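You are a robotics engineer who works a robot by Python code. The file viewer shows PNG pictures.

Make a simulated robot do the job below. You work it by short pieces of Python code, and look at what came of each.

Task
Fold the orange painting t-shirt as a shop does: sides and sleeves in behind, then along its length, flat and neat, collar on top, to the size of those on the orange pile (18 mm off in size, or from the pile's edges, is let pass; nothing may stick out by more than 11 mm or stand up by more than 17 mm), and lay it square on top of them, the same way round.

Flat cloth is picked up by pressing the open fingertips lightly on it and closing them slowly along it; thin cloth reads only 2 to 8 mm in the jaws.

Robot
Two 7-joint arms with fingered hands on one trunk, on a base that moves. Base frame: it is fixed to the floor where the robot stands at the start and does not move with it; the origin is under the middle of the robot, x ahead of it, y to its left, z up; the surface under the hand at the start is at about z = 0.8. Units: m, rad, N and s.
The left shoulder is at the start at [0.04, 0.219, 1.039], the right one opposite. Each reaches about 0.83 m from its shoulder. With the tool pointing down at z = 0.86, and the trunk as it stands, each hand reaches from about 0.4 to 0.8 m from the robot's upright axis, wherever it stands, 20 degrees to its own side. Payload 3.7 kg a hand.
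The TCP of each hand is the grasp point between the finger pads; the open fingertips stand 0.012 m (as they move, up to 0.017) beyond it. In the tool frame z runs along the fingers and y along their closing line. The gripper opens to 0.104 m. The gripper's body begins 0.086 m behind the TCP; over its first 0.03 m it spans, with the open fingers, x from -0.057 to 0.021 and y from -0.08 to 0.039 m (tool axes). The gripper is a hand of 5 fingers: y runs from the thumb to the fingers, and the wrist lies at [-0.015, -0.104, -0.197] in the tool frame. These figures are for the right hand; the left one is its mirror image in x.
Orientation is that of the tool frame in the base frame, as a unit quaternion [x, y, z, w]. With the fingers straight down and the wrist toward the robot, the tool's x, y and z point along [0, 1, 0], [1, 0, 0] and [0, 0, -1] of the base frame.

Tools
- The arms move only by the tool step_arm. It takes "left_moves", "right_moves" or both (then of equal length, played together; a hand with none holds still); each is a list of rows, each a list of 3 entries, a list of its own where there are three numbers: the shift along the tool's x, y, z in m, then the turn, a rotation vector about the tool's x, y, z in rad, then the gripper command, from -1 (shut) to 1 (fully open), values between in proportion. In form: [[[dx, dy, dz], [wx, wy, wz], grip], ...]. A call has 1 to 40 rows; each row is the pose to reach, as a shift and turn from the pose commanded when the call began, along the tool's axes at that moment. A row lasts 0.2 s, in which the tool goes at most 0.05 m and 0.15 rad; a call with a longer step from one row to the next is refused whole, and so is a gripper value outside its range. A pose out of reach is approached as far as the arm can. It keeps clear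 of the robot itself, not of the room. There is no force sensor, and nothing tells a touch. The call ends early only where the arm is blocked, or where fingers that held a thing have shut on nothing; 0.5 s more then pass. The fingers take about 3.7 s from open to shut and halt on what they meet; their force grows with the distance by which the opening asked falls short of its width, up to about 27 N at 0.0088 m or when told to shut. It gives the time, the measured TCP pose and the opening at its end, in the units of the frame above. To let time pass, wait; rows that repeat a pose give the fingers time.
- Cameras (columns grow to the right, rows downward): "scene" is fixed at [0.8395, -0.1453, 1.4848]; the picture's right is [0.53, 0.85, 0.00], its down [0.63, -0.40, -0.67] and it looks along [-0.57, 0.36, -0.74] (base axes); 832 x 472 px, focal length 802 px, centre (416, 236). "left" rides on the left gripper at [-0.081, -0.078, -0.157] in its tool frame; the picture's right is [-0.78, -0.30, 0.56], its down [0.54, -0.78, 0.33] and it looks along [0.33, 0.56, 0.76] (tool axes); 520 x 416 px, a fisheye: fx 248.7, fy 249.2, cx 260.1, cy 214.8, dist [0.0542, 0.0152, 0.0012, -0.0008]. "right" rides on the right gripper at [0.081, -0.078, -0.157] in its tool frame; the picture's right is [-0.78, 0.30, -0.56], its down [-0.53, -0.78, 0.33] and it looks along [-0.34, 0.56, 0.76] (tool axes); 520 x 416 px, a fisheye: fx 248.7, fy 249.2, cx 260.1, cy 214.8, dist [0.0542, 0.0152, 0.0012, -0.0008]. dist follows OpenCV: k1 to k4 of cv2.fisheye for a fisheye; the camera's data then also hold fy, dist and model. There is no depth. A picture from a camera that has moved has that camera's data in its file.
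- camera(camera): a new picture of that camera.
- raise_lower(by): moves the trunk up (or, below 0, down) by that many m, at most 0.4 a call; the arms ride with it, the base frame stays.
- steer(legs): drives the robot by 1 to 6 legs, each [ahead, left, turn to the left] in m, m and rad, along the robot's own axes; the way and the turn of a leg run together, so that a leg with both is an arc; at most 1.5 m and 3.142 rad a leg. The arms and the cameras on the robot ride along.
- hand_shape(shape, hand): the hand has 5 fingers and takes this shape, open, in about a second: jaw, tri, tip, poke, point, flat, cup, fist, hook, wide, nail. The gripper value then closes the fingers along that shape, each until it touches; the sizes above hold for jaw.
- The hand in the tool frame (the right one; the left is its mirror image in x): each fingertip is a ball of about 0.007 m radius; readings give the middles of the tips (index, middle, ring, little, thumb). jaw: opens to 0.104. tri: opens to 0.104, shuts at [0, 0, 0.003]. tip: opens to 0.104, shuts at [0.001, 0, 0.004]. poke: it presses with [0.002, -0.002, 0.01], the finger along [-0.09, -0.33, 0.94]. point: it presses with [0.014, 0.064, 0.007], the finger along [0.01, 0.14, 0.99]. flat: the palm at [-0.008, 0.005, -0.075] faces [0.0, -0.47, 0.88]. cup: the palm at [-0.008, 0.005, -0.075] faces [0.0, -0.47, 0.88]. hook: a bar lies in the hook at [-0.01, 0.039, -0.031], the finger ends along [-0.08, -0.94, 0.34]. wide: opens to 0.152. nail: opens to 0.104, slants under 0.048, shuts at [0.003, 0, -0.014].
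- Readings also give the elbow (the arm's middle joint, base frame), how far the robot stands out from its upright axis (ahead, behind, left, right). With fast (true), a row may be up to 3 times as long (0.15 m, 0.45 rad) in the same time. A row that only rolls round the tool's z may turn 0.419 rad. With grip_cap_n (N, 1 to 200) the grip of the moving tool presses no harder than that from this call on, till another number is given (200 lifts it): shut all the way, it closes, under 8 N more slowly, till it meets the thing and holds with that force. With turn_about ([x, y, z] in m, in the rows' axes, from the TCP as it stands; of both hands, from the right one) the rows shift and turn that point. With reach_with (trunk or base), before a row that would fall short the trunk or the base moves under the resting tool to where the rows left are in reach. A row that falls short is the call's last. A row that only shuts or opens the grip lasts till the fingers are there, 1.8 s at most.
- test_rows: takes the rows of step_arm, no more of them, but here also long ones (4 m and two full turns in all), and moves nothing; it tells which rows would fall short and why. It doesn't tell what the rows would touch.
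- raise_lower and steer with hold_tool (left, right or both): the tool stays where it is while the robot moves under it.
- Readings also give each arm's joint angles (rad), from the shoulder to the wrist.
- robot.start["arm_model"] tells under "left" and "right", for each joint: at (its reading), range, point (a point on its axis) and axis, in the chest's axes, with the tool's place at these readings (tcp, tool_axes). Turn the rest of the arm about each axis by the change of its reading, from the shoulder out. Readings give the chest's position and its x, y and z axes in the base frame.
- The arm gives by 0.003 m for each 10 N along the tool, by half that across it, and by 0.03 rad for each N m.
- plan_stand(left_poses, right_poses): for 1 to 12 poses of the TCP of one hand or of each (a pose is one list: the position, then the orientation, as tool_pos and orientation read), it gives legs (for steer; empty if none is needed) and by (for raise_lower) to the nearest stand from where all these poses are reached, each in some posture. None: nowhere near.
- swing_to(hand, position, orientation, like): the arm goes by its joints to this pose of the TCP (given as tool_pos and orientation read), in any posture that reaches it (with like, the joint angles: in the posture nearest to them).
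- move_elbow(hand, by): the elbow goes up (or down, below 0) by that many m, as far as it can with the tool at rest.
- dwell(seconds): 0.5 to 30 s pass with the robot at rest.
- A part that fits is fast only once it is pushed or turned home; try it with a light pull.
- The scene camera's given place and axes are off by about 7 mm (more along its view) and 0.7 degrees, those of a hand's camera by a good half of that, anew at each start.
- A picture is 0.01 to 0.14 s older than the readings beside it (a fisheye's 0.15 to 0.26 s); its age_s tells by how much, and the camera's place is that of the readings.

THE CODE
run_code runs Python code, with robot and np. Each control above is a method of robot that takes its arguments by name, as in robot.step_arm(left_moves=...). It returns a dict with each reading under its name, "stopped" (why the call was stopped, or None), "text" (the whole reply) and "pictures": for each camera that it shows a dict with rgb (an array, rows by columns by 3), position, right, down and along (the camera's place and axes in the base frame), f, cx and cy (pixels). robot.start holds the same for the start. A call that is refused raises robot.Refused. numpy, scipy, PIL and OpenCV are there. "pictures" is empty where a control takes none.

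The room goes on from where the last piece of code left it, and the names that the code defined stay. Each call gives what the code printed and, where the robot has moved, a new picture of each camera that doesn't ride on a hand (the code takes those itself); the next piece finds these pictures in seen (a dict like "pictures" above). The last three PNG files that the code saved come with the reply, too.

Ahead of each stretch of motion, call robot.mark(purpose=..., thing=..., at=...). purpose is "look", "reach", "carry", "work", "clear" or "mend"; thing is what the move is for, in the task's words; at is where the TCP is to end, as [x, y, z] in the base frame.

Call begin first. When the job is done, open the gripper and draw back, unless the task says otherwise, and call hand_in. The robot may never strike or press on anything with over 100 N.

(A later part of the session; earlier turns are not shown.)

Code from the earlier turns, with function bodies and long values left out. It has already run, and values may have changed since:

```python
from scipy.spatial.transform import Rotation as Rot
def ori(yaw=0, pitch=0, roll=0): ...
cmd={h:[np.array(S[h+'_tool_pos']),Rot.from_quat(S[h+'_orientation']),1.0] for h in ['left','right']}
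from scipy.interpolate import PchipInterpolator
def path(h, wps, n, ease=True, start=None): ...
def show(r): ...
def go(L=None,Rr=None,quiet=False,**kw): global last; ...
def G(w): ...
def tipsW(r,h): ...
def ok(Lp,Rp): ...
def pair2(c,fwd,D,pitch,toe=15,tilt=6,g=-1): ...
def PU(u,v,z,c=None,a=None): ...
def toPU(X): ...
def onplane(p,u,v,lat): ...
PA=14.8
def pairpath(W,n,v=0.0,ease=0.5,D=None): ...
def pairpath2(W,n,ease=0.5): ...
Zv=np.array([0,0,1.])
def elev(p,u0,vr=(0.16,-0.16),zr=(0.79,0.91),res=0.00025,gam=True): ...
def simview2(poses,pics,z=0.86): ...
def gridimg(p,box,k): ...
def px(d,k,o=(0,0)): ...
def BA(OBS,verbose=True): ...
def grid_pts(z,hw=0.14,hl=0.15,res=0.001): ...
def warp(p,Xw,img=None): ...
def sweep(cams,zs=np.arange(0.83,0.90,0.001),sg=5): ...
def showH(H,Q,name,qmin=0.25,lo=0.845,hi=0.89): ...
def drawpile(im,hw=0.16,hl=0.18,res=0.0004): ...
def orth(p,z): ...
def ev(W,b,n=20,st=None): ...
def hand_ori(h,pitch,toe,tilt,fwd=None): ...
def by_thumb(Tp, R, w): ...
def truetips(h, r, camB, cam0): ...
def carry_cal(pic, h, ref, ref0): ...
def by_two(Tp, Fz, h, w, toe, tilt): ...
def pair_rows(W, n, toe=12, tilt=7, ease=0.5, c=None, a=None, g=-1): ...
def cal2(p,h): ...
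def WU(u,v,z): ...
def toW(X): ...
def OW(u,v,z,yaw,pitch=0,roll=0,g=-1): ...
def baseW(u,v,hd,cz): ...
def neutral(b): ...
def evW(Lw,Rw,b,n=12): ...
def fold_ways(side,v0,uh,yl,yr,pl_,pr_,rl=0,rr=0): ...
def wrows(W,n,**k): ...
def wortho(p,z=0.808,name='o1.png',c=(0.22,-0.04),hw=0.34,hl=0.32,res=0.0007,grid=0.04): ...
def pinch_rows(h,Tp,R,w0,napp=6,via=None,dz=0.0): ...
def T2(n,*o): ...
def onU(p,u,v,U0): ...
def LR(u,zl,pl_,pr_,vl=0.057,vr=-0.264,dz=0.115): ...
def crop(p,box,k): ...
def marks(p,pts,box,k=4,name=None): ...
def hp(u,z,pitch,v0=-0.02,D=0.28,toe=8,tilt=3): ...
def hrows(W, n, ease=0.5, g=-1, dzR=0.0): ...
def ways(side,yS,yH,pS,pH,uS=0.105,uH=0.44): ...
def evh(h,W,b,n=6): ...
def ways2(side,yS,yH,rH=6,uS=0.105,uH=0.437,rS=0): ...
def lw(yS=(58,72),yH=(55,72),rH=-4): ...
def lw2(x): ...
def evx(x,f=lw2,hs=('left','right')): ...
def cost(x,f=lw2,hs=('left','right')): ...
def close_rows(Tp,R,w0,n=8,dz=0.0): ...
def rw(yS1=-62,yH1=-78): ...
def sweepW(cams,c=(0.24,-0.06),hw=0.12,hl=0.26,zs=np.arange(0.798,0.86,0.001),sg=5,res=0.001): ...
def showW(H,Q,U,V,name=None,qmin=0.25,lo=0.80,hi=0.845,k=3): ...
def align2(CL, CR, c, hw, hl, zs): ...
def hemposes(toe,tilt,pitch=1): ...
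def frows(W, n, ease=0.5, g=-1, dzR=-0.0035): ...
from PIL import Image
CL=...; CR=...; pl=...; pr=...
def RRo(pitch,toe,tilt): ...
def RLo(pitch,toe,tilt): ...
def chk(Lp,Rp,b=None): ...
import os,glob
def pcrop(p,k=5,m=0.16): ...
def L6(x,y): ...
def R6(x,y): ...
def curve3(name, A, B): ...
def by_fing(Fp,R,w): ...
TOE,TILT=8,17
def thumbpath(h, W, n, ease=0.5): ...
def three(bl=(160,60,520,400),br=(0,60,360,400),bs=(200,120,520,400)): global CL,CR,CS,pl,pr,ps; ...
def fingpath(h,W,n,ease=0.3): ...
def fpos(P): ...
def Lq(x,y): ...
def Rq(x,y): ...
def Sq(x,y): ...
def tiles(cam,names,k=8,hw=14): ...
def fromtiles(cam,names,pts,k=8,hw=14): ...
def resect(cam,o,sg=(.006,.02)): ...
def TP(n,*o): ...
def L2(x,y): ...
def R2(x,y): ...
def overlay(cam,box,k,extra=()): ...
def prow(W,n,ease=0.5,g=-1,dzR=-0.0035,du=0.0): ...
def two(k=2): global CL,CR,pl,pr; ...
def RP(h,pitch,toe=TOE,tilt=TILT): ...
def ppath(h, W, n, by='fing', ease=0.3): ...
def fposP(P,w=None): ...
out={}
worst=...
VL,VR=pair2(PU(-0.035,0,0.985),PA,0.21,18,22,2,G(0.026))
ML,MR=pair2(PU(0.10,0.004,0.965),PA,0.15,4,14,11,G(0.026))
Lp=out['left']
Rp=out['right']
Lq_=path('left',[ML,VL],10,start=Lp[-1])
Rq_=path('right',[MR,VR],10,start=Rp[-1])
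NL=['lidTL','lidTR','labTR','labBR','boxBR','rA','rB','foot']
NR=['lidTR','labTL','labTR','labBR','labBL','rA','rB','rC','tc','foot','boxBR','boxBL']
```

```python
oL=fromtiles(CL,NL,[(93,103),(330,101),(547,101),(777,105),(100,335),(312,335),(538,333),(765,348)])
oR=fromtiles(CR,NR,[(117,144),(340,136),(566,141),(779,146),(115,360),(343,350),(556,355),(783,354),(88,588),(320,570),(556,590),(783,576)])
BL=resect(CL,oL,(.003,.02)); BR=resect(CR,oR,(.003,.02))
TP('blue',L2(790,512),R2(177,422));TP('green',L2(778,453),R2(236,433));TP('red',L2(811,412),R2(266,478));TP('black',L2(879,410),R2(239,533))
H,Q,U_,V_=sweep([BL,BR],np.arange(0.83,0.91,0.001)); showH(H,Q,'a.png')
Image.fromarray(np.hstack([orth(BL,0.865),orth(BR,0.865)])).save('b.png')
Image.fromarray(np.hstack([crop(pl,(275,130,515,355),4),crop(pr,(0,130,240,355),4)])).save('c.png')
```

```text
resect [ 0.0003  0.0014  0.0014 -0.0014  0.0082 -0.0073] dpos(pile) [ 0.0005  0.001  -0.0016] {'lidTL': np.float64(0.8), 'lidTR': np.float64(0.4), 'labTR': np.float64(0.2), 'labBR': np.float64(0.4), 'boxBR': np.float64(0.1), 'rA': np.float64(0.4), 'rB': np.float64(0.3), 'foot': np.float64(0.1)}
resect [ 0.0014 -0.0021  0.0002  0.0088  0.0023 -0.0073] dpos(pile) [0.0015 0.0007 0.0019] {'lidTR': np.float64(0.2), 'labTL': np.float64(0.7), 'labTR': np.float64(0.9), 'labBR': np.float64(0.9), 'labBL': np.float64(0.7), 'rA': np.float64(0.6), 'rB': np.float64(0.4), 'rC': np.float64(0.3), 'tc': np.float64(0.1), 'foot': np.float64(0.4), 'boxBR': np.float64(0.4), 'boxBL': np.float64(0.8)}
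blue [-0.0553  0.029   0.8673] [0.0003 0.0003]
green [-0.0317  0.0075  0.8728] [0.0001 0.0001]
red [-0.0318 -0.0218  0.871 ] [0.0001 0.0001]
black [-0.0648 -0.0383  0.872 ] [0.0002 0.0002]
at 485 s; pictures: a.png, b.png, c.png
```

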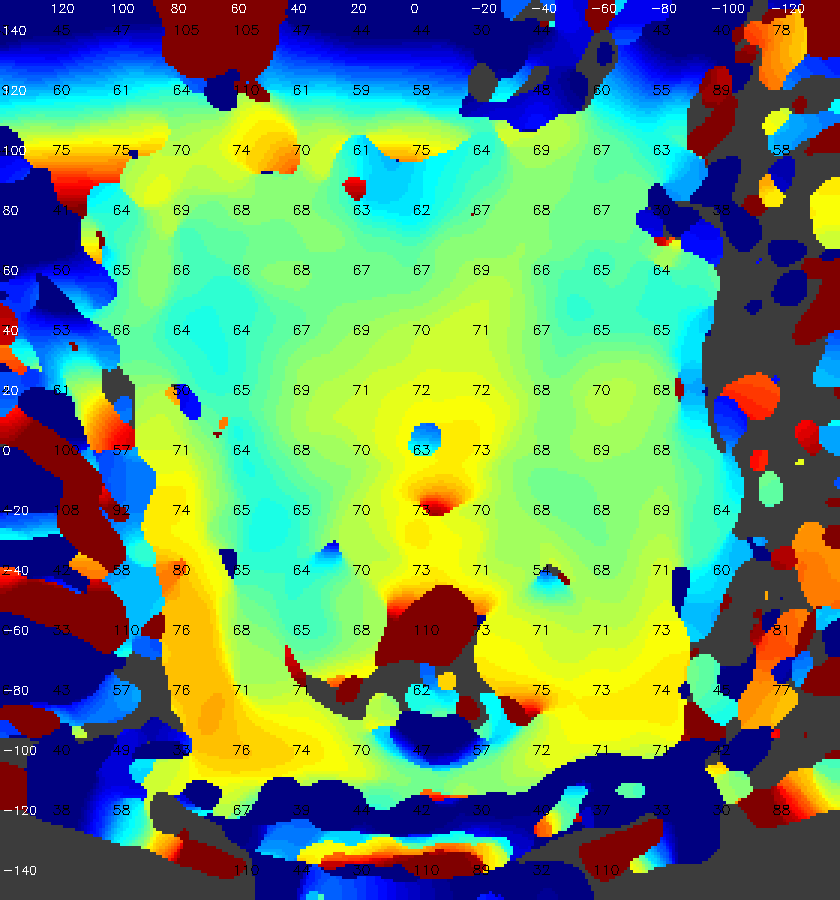

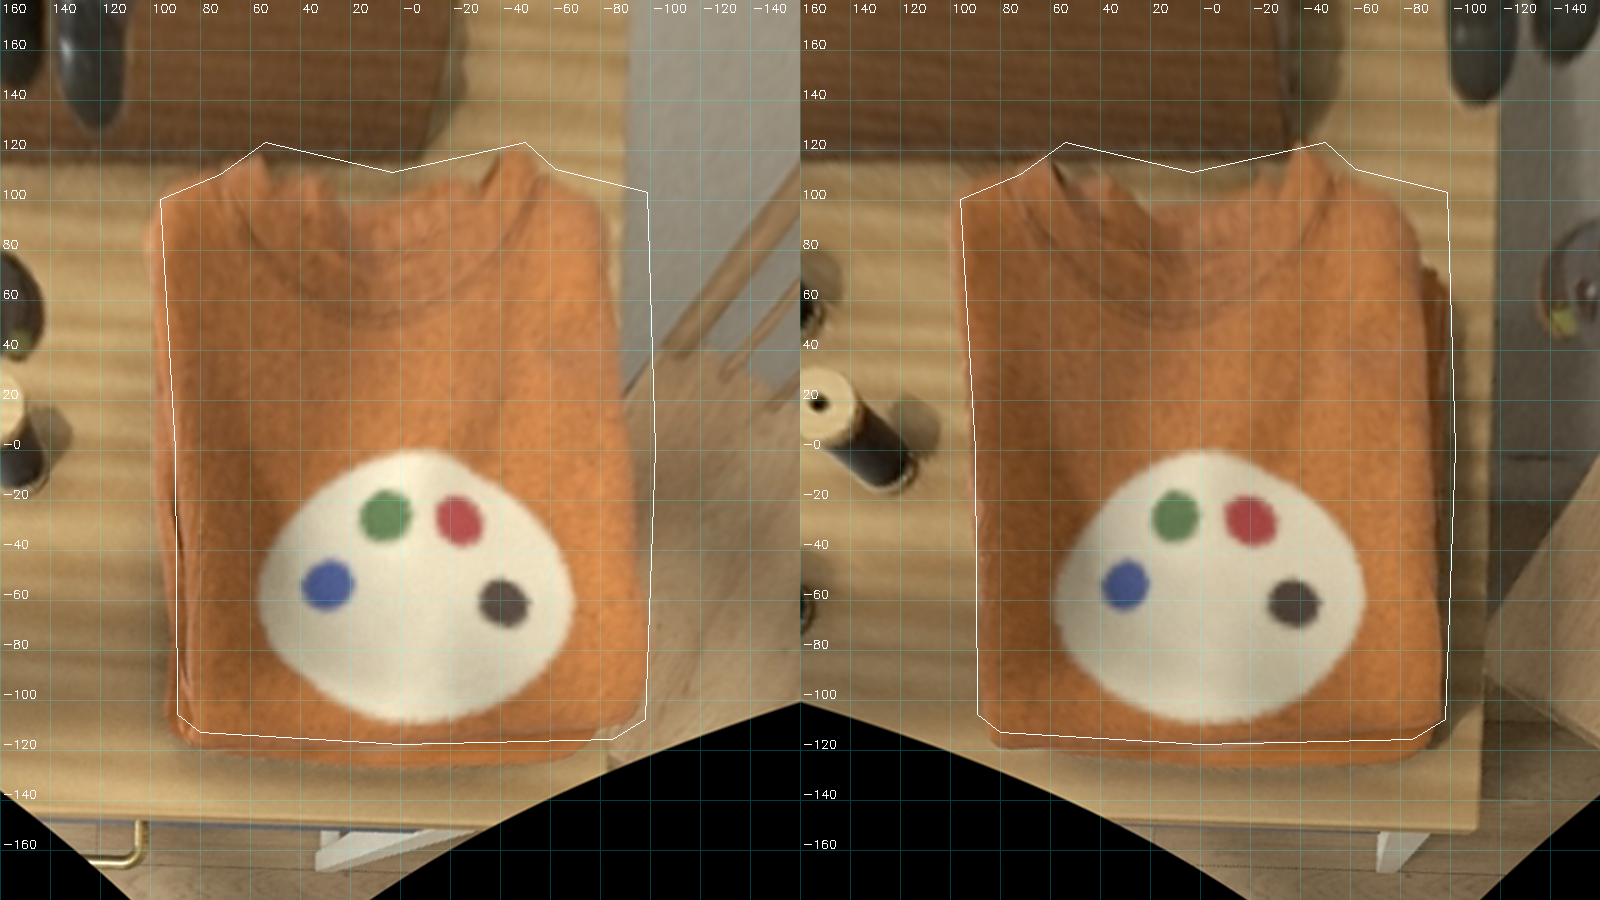

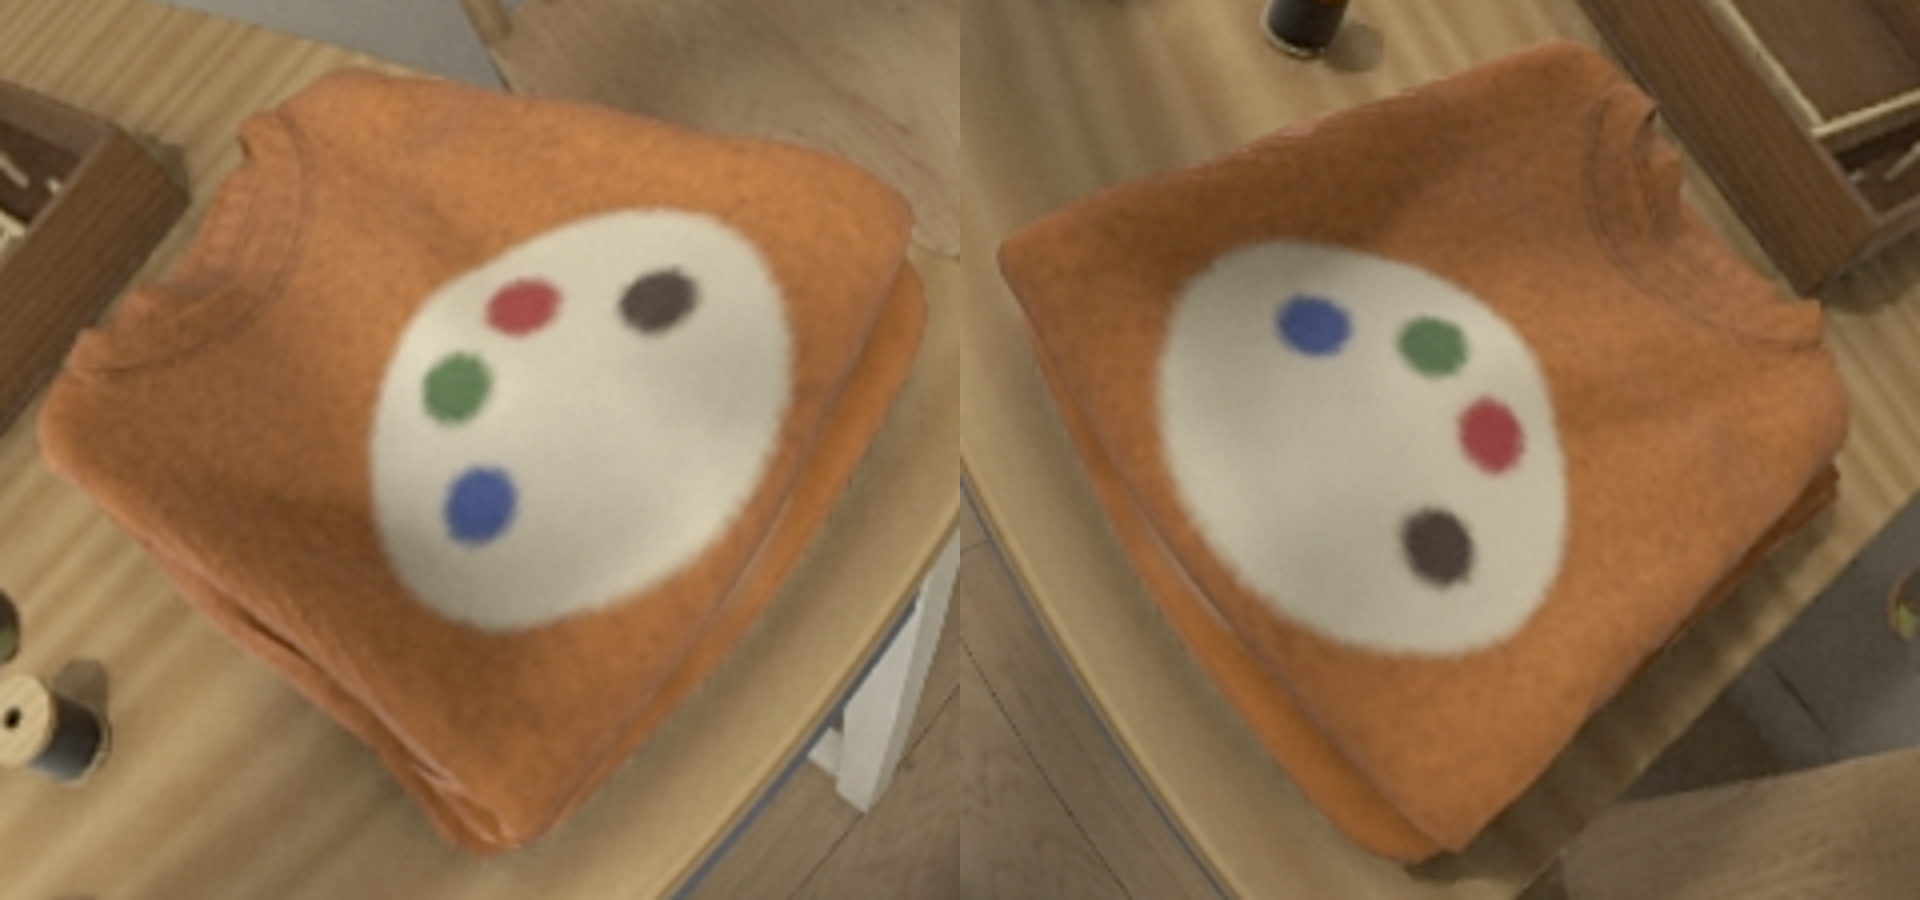

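View /H.png

```text
The path /H.png does not exist. Please provide a valid path.
```

```python
print(os.getcwd()); Image.open('H.png').save('a.png')
m=(Q>0.45)&(np.abs(V_)<0.085)&(U_>-0.105)&(U_<0.10)&(H>0.855)&(H<0.885)
print(np.percentile(H[m],[2,10,50,90,98,99.8]))
F1L,F1R=BL,BR; H1,Q1=H,Q
print(toPU(BL['position']),toPU(BR['position']))
```

```text
/workdir/runs/start0
[0.862 0.864 0.868 0.873 0.876 0.88 ]
[-0.17897537  0.06555017  1.09997901] [-0.17967235 -0.06766361  1.10609704]
at 485 s; pictures: a.png
```

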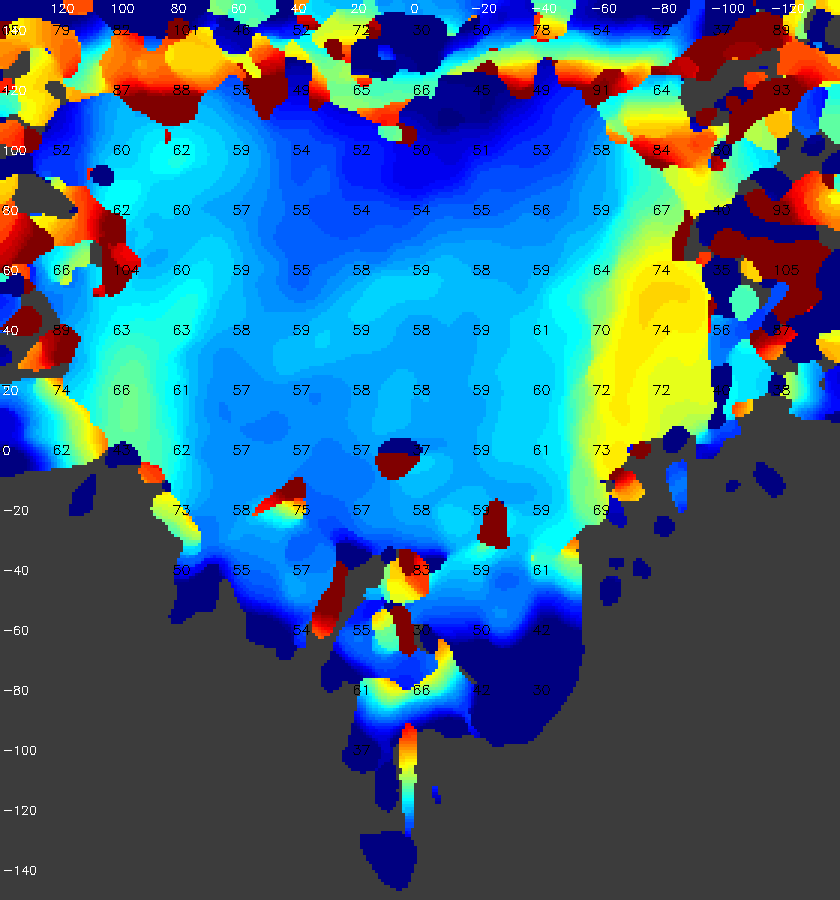

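```python
robot.mark(purpose='work',thing='folded orange t-shirt: pat it flat',at=[float(x) for x in PU(-0.035,0,0.985)])
r=robot.hand_shape(shape='flat',hand='left'); r=robot.hand_shape(shape='flat',hand='right'); last=r
for h in ('left','right'): cmd[h][2]=1.0
print(r['left_fingertips'],r['right_fingertips'],r['left_width'],r['right_width']); show(r)
two()
c28,s28=np.cos(np.radians(28)),np.sin(np.radians(28))
for t in r['right_fingertips']: print(t[0],round(t[1]*c28+t[2]*s28,4),round(-t[1]*s28+t[2]*c28,4))
```

```text
[[-0.0121, 0.0954, -0.0247], [0.011, 0.1057, -0.0187], [0.0324, 0.0974, -0.024], [0.0543, 0.072, -0.0315], [-0.0415, 0.0561, -0.0465]] [[0.0117, 0.0934, -0.0222], [-0.0109, 0.0985, -0.0126], [-0.033, 0.0925, -0.0182], [-0.0536, 0.0701, -0.0295], [0.0467, 0.0533, -0.0462]] 0.096 0.096
left [ 0.4473 -0.4691  0.9846] err [-0.0007 -0.0002 -0.0004] [0.004 0.003 0.001] w 0.096 elbow [0.1591, -0.1931, 1.086]
right [ 0.5014 -0.6718  0.9854] err [-0.0003  0.0002  0.0004] [ 0.     0.    -0.004] w 0.096 elbow [0.3659, -1.0609, 1.142]
t 486.3 stopped None chest [0.0222, -0.6896, 1.0456]
0.0117 0.072 -0.0635
-0.0109 0.0811 -0.0574
-0.033 0.0731 -0.0595
-0.0536 0.048 -0.059
0.0467 0.0254 -0.0658
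at 486 s; pictures: scene, b.png, c.png
```

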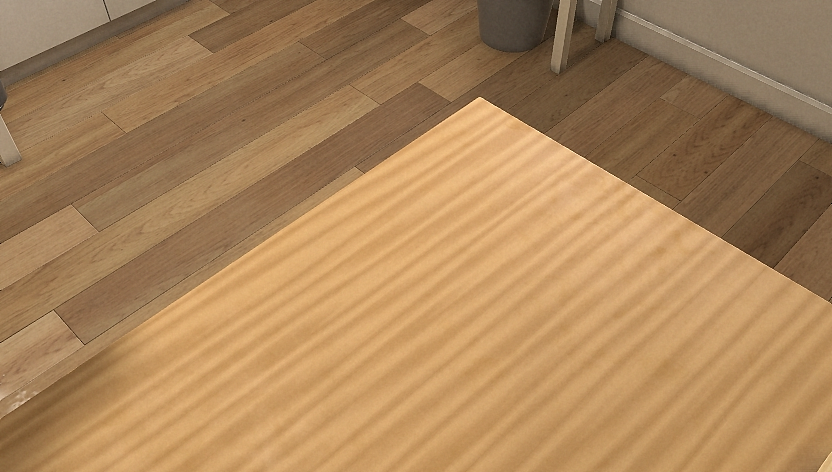

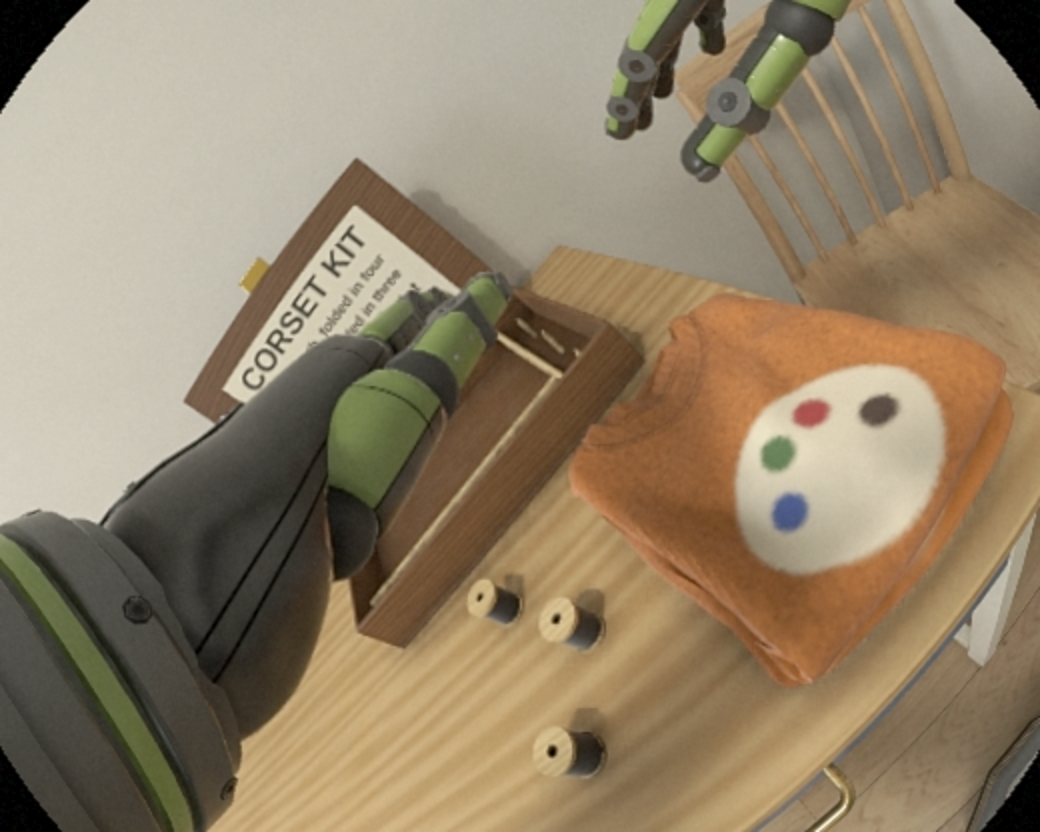

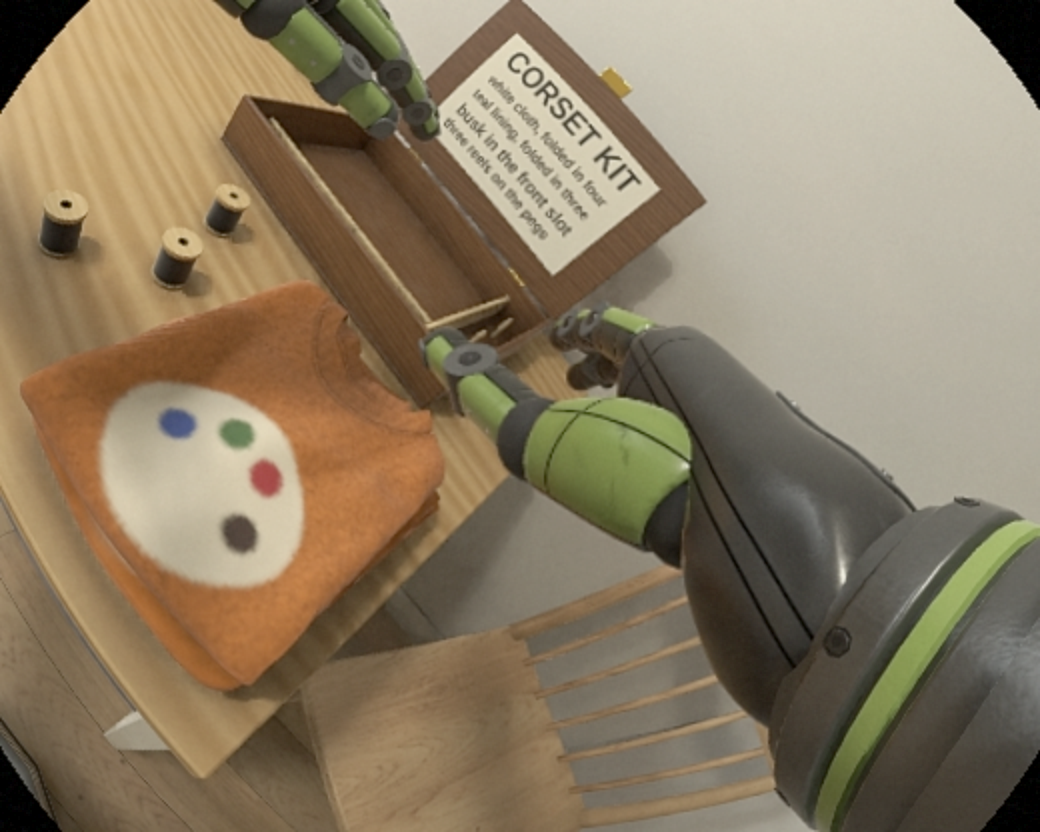

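```python
PF=31.5
def palms(u,v,zp,D=0.136,yaw=22,rot=0.0,piv=(-0.06,-0.01),pitch=PF,dzR=-0.003):
    # flat hands; zp is the height of the pressing plane
    o=[]; a=np.radians(rot)
    for s in (1,-1):
        du,dv=u-piv[0],v+s*D/2-piv[1]; uu,vv=piv[0]+du*np.cos(a)-dv*np.sin(a),piv[1]+du*np.sin(a)+dv*np.cos(a)
        o.append((PU(uu,vv,zp-0.0635+(dzR if s<0 else 0)),ori(PA+rot-s*yaw,pitch,0),1.0))
    return o
for u in (-0.035,0.035):
  for yaw,D in ((22,0.136),(25,0.14),(18,0.15)):
    A=palms(u,0,0.895,D,yaw); B=palms(u,0,0.846,D,yaw)
    Lp=path('left',[A[0],B[0]],12); Rp=path('right',[A[1],B[1]],12)
    print(u,yaw,D,chk(Lp,Rp))
B=palms(-0.035,0,0.846)
for t in last['left_fingertips']+[[0.008,0.005,-0.075],[-0.081,-0.078,-0.157],[0.015,-0.104,-0.197]]: print(toPU(B[0][0]+B[0][1].apply(t)).round(4))
print(ok(Lp,Rp))
```

```text
-0.035 22 0.136 [0.    0.155 0.16  0.047 0.141]
-0.035 25 0.14 [0.    0.161 0.166 0.069 0.147]
-0.035 18 0.15 [0.    0.144 0.149 0.038 0.135]
0.035 22 0.136 [0.    0.28  0.284 0.047 0.172]
0.035 25 0.14 [0.    0.28  0.285 0.069 0.173]
0.035 18 0.15 [0.    0.278 0.283 0.038 0.171]
[0.0239 0.0311 0.8534]
[0.0436 0.0481 0.8537]
[0.0425 0.0716 0.8539]
[0.027  0.1015 0.847 ]
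[-0.0287  0.0207  0.8515]
[-0.0644  0.0885  0.8491]
[-0.2031  0.0485  0.8756]
[-0.207   0.1537  0.8961]
True
at 486 s; pictures: scene
```

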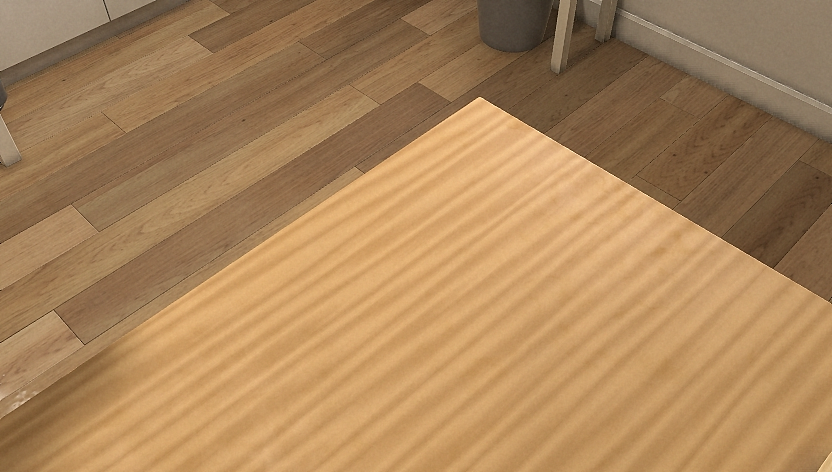

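```python
DD,YW=0.128,20
A=palms(-0.035,0,0.893,DD,YW); B=palms(-0.035,0,0.853,DD,YW)
Lp=path('left',[A[0],B[0]],14); Rp=path('right',[A[1],B[1]],14); print(chk(Lp,Rp))
robot.mark(purpose='work',thing='folded orange t-shirt: press it flat with the palms',at=[float(x) for x in 0.5*(B[0][0]+B[1][0])])
if ok(Lp,Rp):
    r=go(Lp,Rp); two()
    for h in ('left','right'): print(h,np.round([toPU(x) for x in tipsW(r,h)],4).tolist(),r[h+'_fingertips'])
```

```text
[0.    0.155 0.159 0.027 0.138]
left [ 0.4571 -0.5095  0.7943] err [-0.0014 -0.0009  0.0048] [ 0.    -0.008 -0.002] w 0.096 elbow [0.1569, -0.2069, 0.9471]
right [ 0.4896 -0.6321  0.7915] err [-0.0016  0.0002  0.005 ] [ 0.007  0.006 -0.002] w 0.0 elbow [0.398, -1.0281, 0.9981]
t 489.6 stopped None chest [0.0206, -0.6898, 1.0452]
left [[0.0237, 0.029, 0.8653], [0.0428, 0.0466, 0.8654], [0.041, 0.0701, 0.8654], [0.0243, 0.0991, 0.8602], [-0.0278, 0.017, 0.8645]] [[-0.0121, 0.0954, -0.0247], [0.011, 0.1057, -0.0187], [0.0324, 0.0974, -0.024], [0.0539, 0.0729, -0.0331], [-0.0411, 0.0572, -0.0469]]
right [[0.0248, -0.0286, 0.8629], [0.0429, -0.0465, 0.8634], [0.042, -0.0698, 0.8624], [0.0258, -0.0994, 0.8612], [-0.0284, -0.017, 0.8619]] [[0.0117, 0.0964, -0.0252], [-0.0114, 0.106, -0.0201], [-0.0329, 0.0978, -0.0239], [-0.0551, 0.0755, -0.0361], [0.041, 0.0565, -0.0479]]
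at 490 s; pictures: scene, b.png, c.png
```

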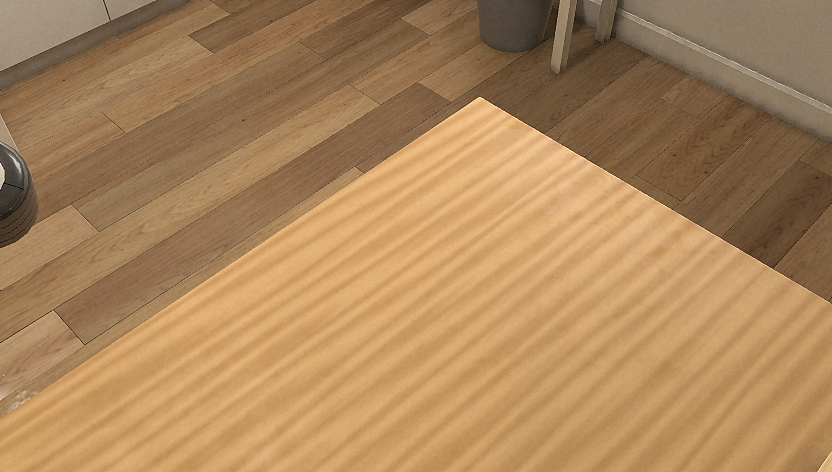

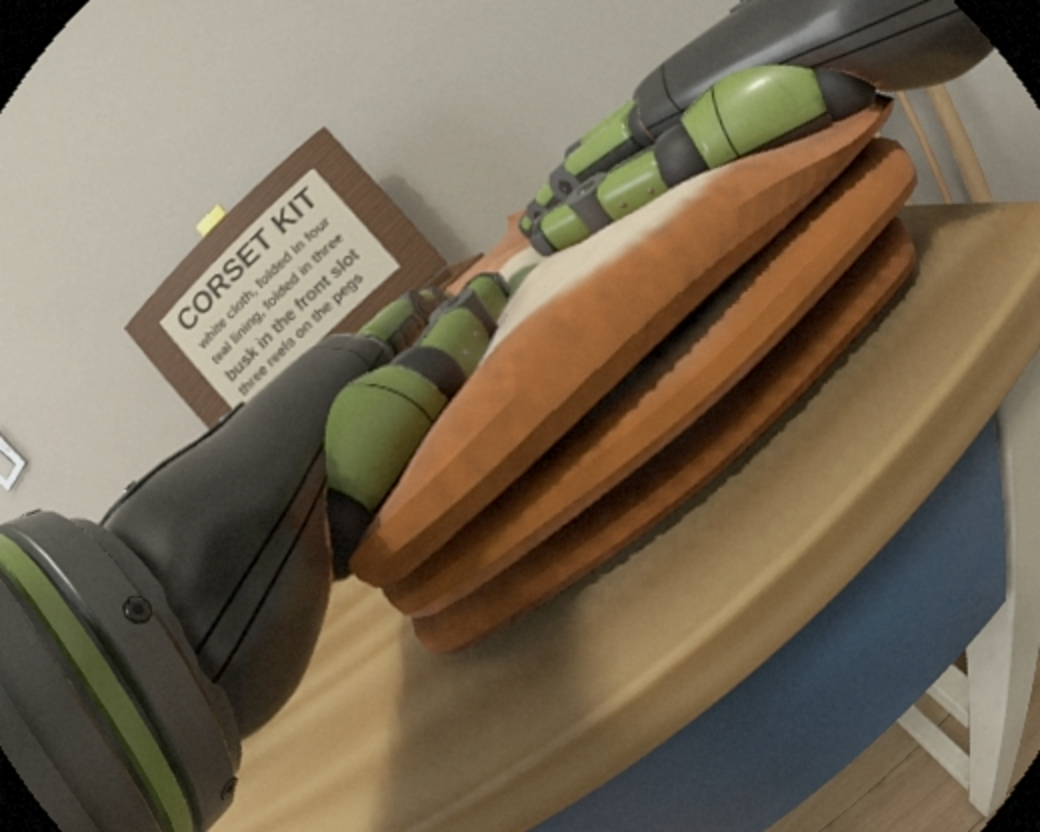

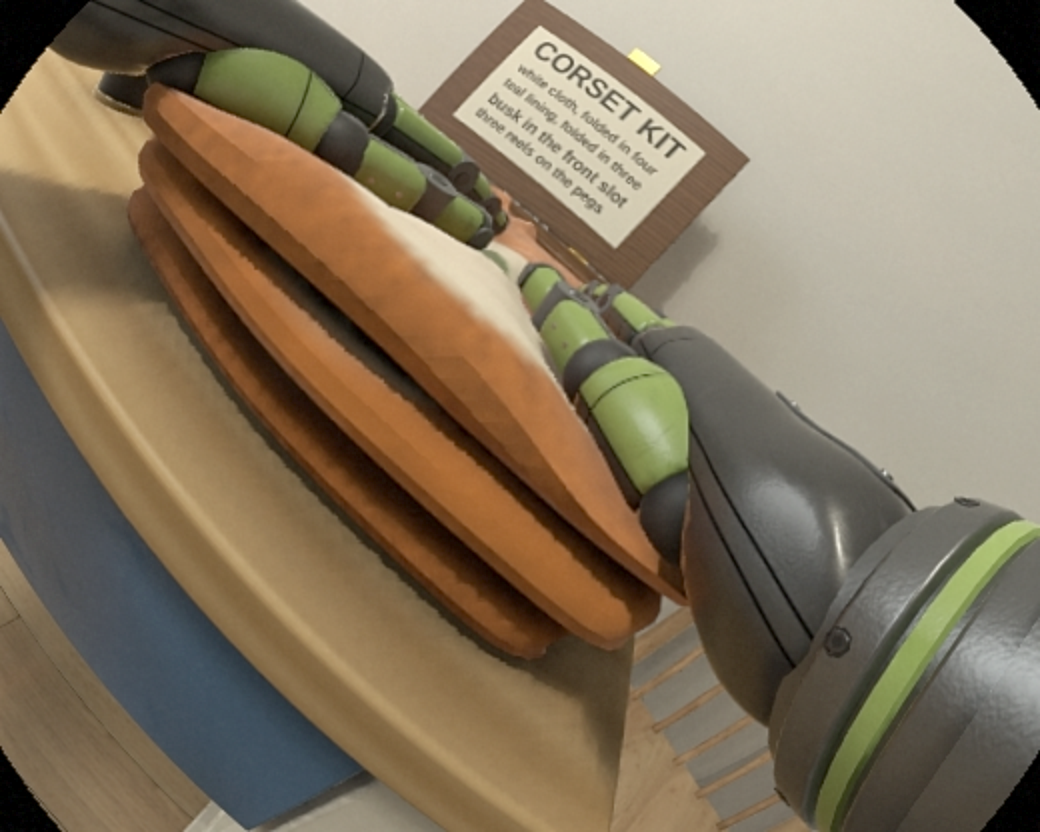

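```python
def rock(P,h,pitch,dz=0.0):
    s=1 if h=='left' else -1; c=np.array([-s*0.01,-0.04,-0.085]); X=P[0]+P[1].apply(c)+Zv*dz
    R_=ori(PA-s*YW,pitch,0); return (X-R_.apply(c),R_,1.0)
def twist(P,deg,piv=(-0.06,-0.01)):
    Z=Rot.from_euler('z',deg,degrees=True); c=PU(*piv,0); return (c+Z.apply(P[0]-c),Z*P[1],P[2])
def up(P,dz): return (P[0]+Zv*dz,P[1],P[2])
K=[rock(B[0],'left',27,0.002),rock(B[1],'right',27,0.002)]; T=[twist(k,-3.3) for k in K]
Lp=path('left',[K[0]],4); Rp=path('right',[K[1]],4)
Lp+=path('left',[T[0]],5,start=K[0]); Rp+=path('right',[T[1]],5,start=K[1])
print(chk(Lp,Rp)); print([toPU(K[0][0]+K[0][1].apply(t)).round(4) for t in last['left_fingertips']])
if ok(Lp,Rp):
    r=go(Lp,Rp); two()
    for h in ('left','right'): print(h,np.round([toPU(x) for x in tipsW(r,h)],4).tolist())
```

```text
[0.    0.268 0.262 0.025 0.137]
[array([0.0262, 0.0289, 0.8508]), array([0.0453, 0.0465, 0.8501]), array([0.0434, 0.07  , 0.8511]), array([0.0263, 0.099 , 0.8481]), array([-0.0252,  0.0167,  0.8533])]
left [ 0.4567 -0.5092  0.7924] err [-0.002  -0.0008  0.0069] [-0.021 -0.004 -0.006] w 0.096 elbow [0.156, -0.2031, 0.957]
right [ 0.4842 -0.6346  0.7897] err [-0.0006  0.0021  0.0072] [-0.009  0.01   0.001] w 0.096 elbow [0.4019, -1.019, 0.9989]
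t 492.4 stopped None chest [0.0198, -0.6896, 1.0448]
left [[0.0259, 0.0244, 0.8587], [0.0455, 0.0415, 0.8592], [0.0448, 0.0646, 0.8592], [0.0291, 0.0947, 0.8557], [-0.026, 0.0182, 0.8612]]
right [[0.0251, -0.0323, 0.8567], [0.0427, -0.0506, 0.8566], [0.0394, -0.074, 0.8561], [0.022, -0.1031, 0.8561], [-0.0243, -0.0215, 0.8581]]
at 493 s; pictures: scene, b.png, c.png
```

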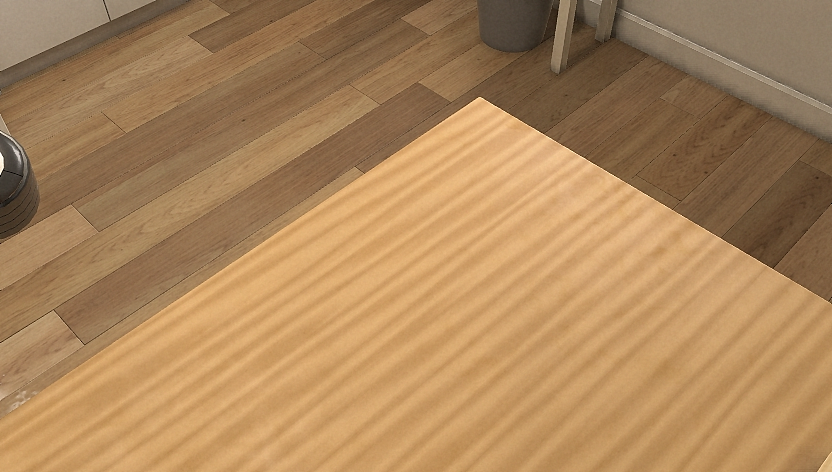

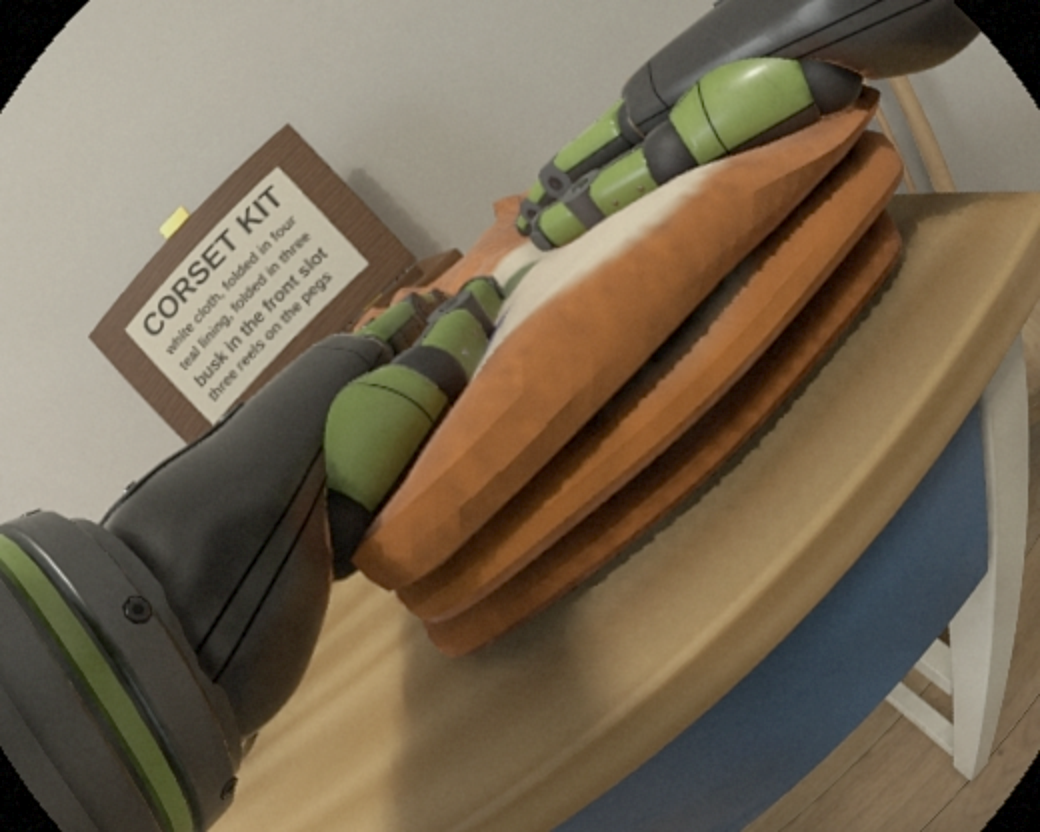

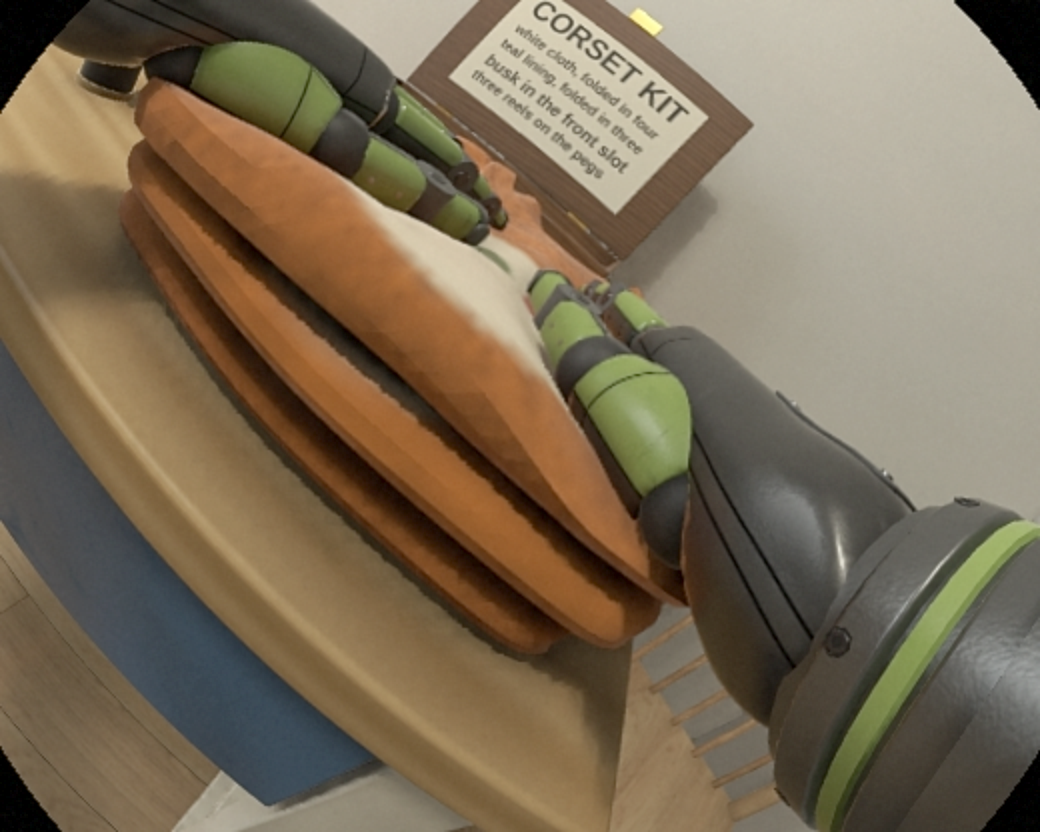

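```python
VL,VR=pair2(PU(0.09,0,0.965),PA,0.21,-14,22,2,1.0)
U1=[up(T[0],0.045),up(T[1],0.045)]
ML,MR=pair2(PU(0.01,0,0.905),PA,0.17,12,20,6,1.0)
Lp=path('left',[U1[0],ML,VL],18); Rp=path('right',[U1[1],MR,VR],18); print(chk(Lp,Rp))
print(min(toPU(p+R_.apply(t))[2] for p,R_,g in Lp[5:] for t in last['left_fingertips']), [round(toPU(p+R_.apply(last['left_fingertips'][1]))[2],3) for p,R_,g in Lp])
robot.mark(purpose='look',thing='folded orange t-shirt on the pile: its edges and height',at=[float(x) for x in PU(0.09,0,0.965)])
if ok(Lp,Rp):
    r=go(Lp,Rp); two()
```

```text
[0.    0.224 0.192 0.025 0.137]
0.9258767278394571 [np.float64(0.86), np.float64(0.872), np.float64(0.886), np.float64(0.9), np.float64(0.914), np.float64(0.926), np.float64(0.936), np.float64(0.944), np.float64(0.95), np.float64(0.955), np.float64(0.959), np.float64(0.962), np.float64(0.964), np.float64(0.965), np.float64(0.964), np.float64(0.963), np.float64(0.961), np.float64(0.96)]
left [ 0.5697 -0.4365  0.9641] err [ 0.0008  0.0005 -0.0009] [ 0.002  0.    -0.003] w 0.096 elbow [0.251, -0.2759, 1.105]
right [ 0.6225 -0.6397  0.9649] err [-0.      0.0003 -0.0001] [-0.001 -0.004 -0.001] w 0.096 elbow [0.415, -0.9369, 1.1348]
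t 498.1 stopped None chest [0.0239, -0.6891, 1.0435]
at 498 s; pictures: scene, b.png, c.png
```

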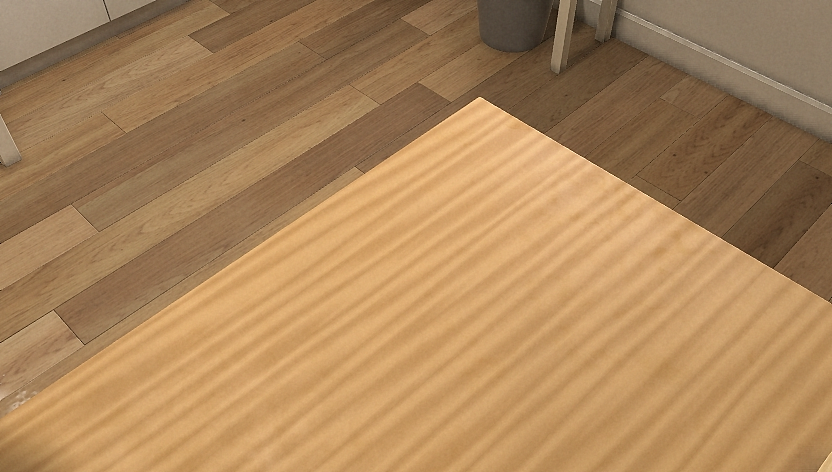

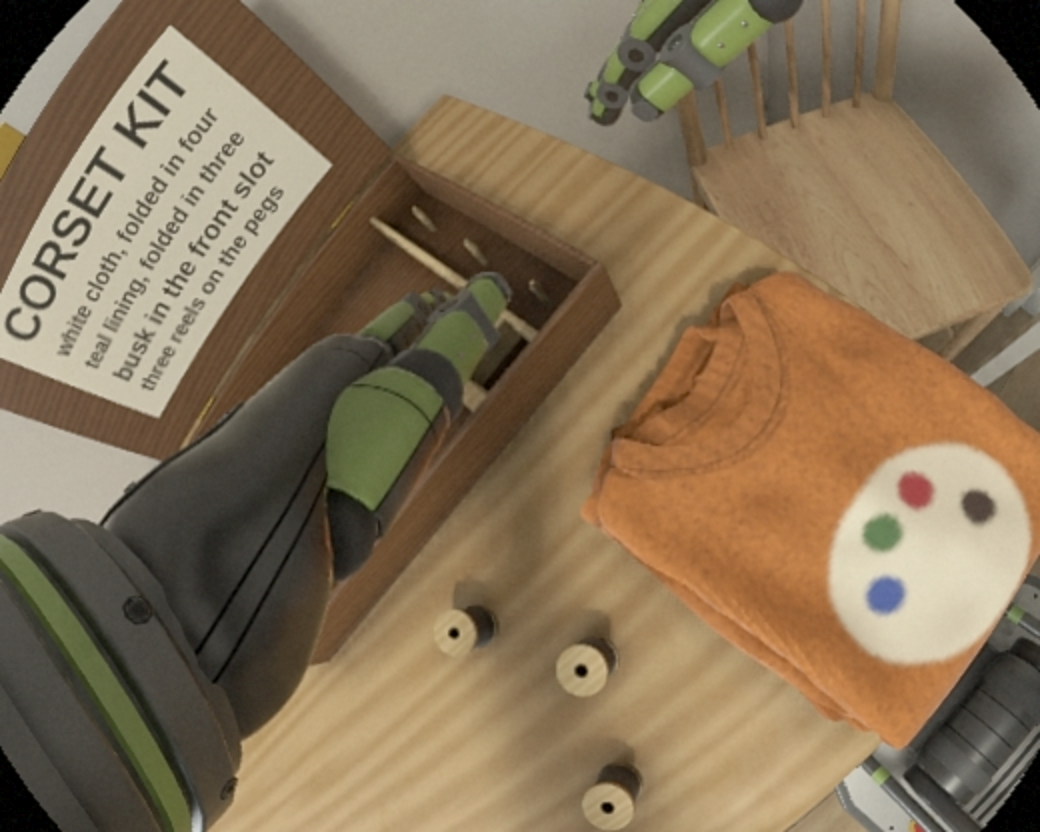

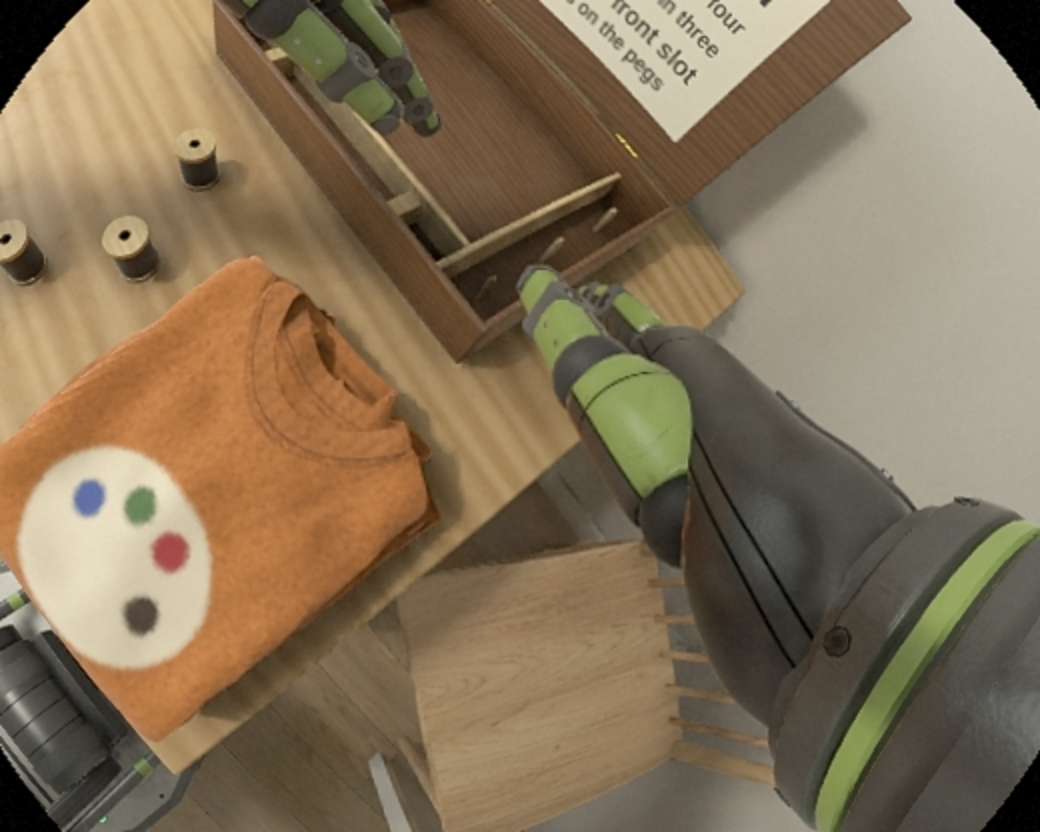

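```python
NL=['labTR','labBR','labBL','boxBR','rA','rB','rC','div']; NR=['lidTR','labBR','rA','rB','rC','tc','boxBR','div']
Image.fromarray(np.vstack([tiles(CL,NL),tiles(CR,NR)])).save('b.png')
```

```text
at 498 s; pictures: b.png
```

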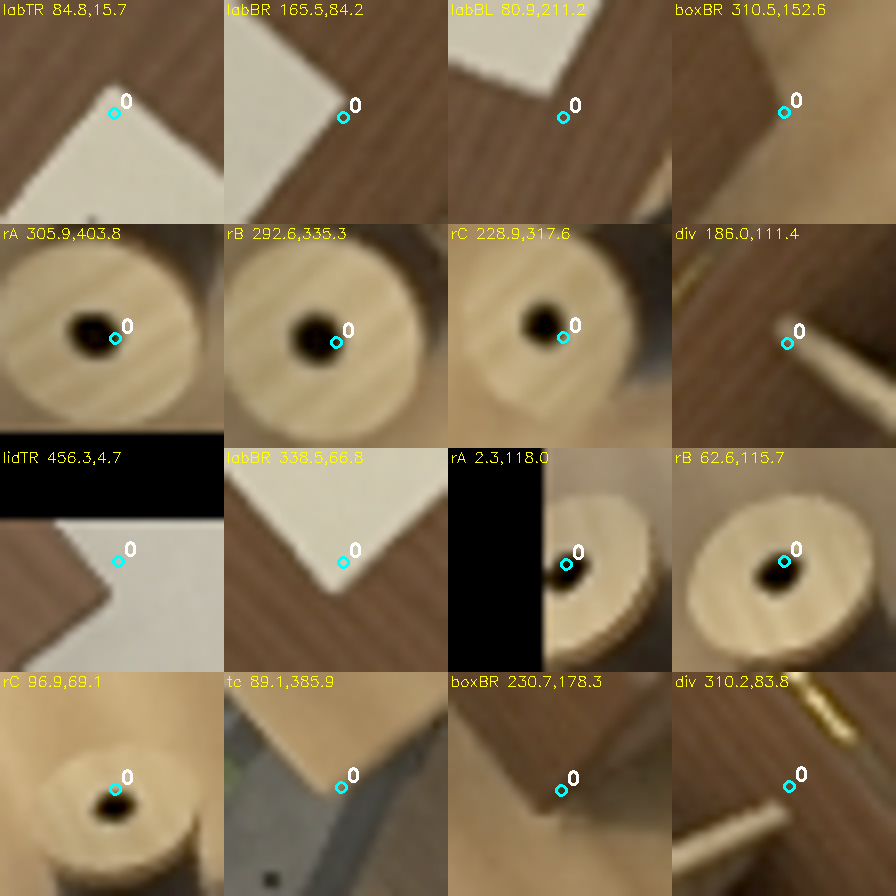

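```python
oL=fromtiles(CL,NL,[(112,83),(347,100),(549,97),(785,113),(94,335),(317,340),(543,325),(783,328)])
oR=fromtiles(CR,NR,[(112,594-448),(333,597-448),(565,573-448),(778,575-448),(115,807-448),(329,799-448),(545,819-448),(781,811-448)])
BL=resect(CL,oL,(.003,.02)); BR=resect(CR,oR,(.003,.02))
TP('blue',L2(885,594),R2(89,497));TP('green',L2(882,532),R2(141,505));TP('red',L2(915,490),R2(170,551));TP('black',L2(977,507),R2(141,614))
H,Q,U_,V_=sweep([BL,BR],np.arange(0.83,0.895,0.001)); showH(H,Q,'a.png')
m=(Q>0.45)&(np.abs(V_)<0.085)&(U_>-0.105)&(U_<0.10)&(H>0.85)&(H<0.885); print(np.percentile(H[m],[2,10,50,90,98,99.8]))
Image.fromarray(np.hstack([orth(BL,0.86),orth(BR,0.86)])).save('b.png')
Image.fromarray(np.hstack([crop(pl,(280,125,420,285),6),crop(pr,(95,120,235,280),6)])).save('c.png')
print(toPU(BL['position']),toPU(BR['position']))
```

```text
resect [-0.0008 -0.0011  0.0006 -0.0058  0.0069 -0.0107] dpos(pile) [ 0.0014 -0.0003  0.0001] {'labTR': np.float64(0.5), 'labBR': np.float64(0.6), 'labBL': np.float64(0.1), 'boxBR': np.float64(0.6), 'rA': np.float64(0.3), 'rB': np.float64(0.2), 'rC': np.float64(0.7), 'div': np.float64(0.2)}
resect [ 0.0009 -0.0019 -0.0013  0.007   0.0043 -0.0054] dpos(pile) [0.0012 0.0011 0.0019] {'lidTR': np.float64(0.5), 'labBR': np.float64(0.9), 'rA': np.float64(0.3), 'rB': np.float64(0.5), 'rC': np.float64(0.3), 'tc': np.float64(0.6), 'boxBR': np.float64(1.0), 'div': np.float64(0.2)}
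blue [-0.052   0.0273  0.8697] [0.0001 0.0001]
green [-0.0298  0.0053  0.8742] [0.0001 0.0001]
red [-0.0313 -0.0225  0.8738] [0.0001 0.0001]
black [-0.0642 -0.0376  0.8722] [0.0001 0.0001]
[0.865 0.867 0.872 0.875 0.877 0.882]
[0.03253072 0.06437746 1.13956044] [ 0.02986624 -0.06692763  1.14485579]
at 498 s; pictures: a.png, b.png, c.png
```

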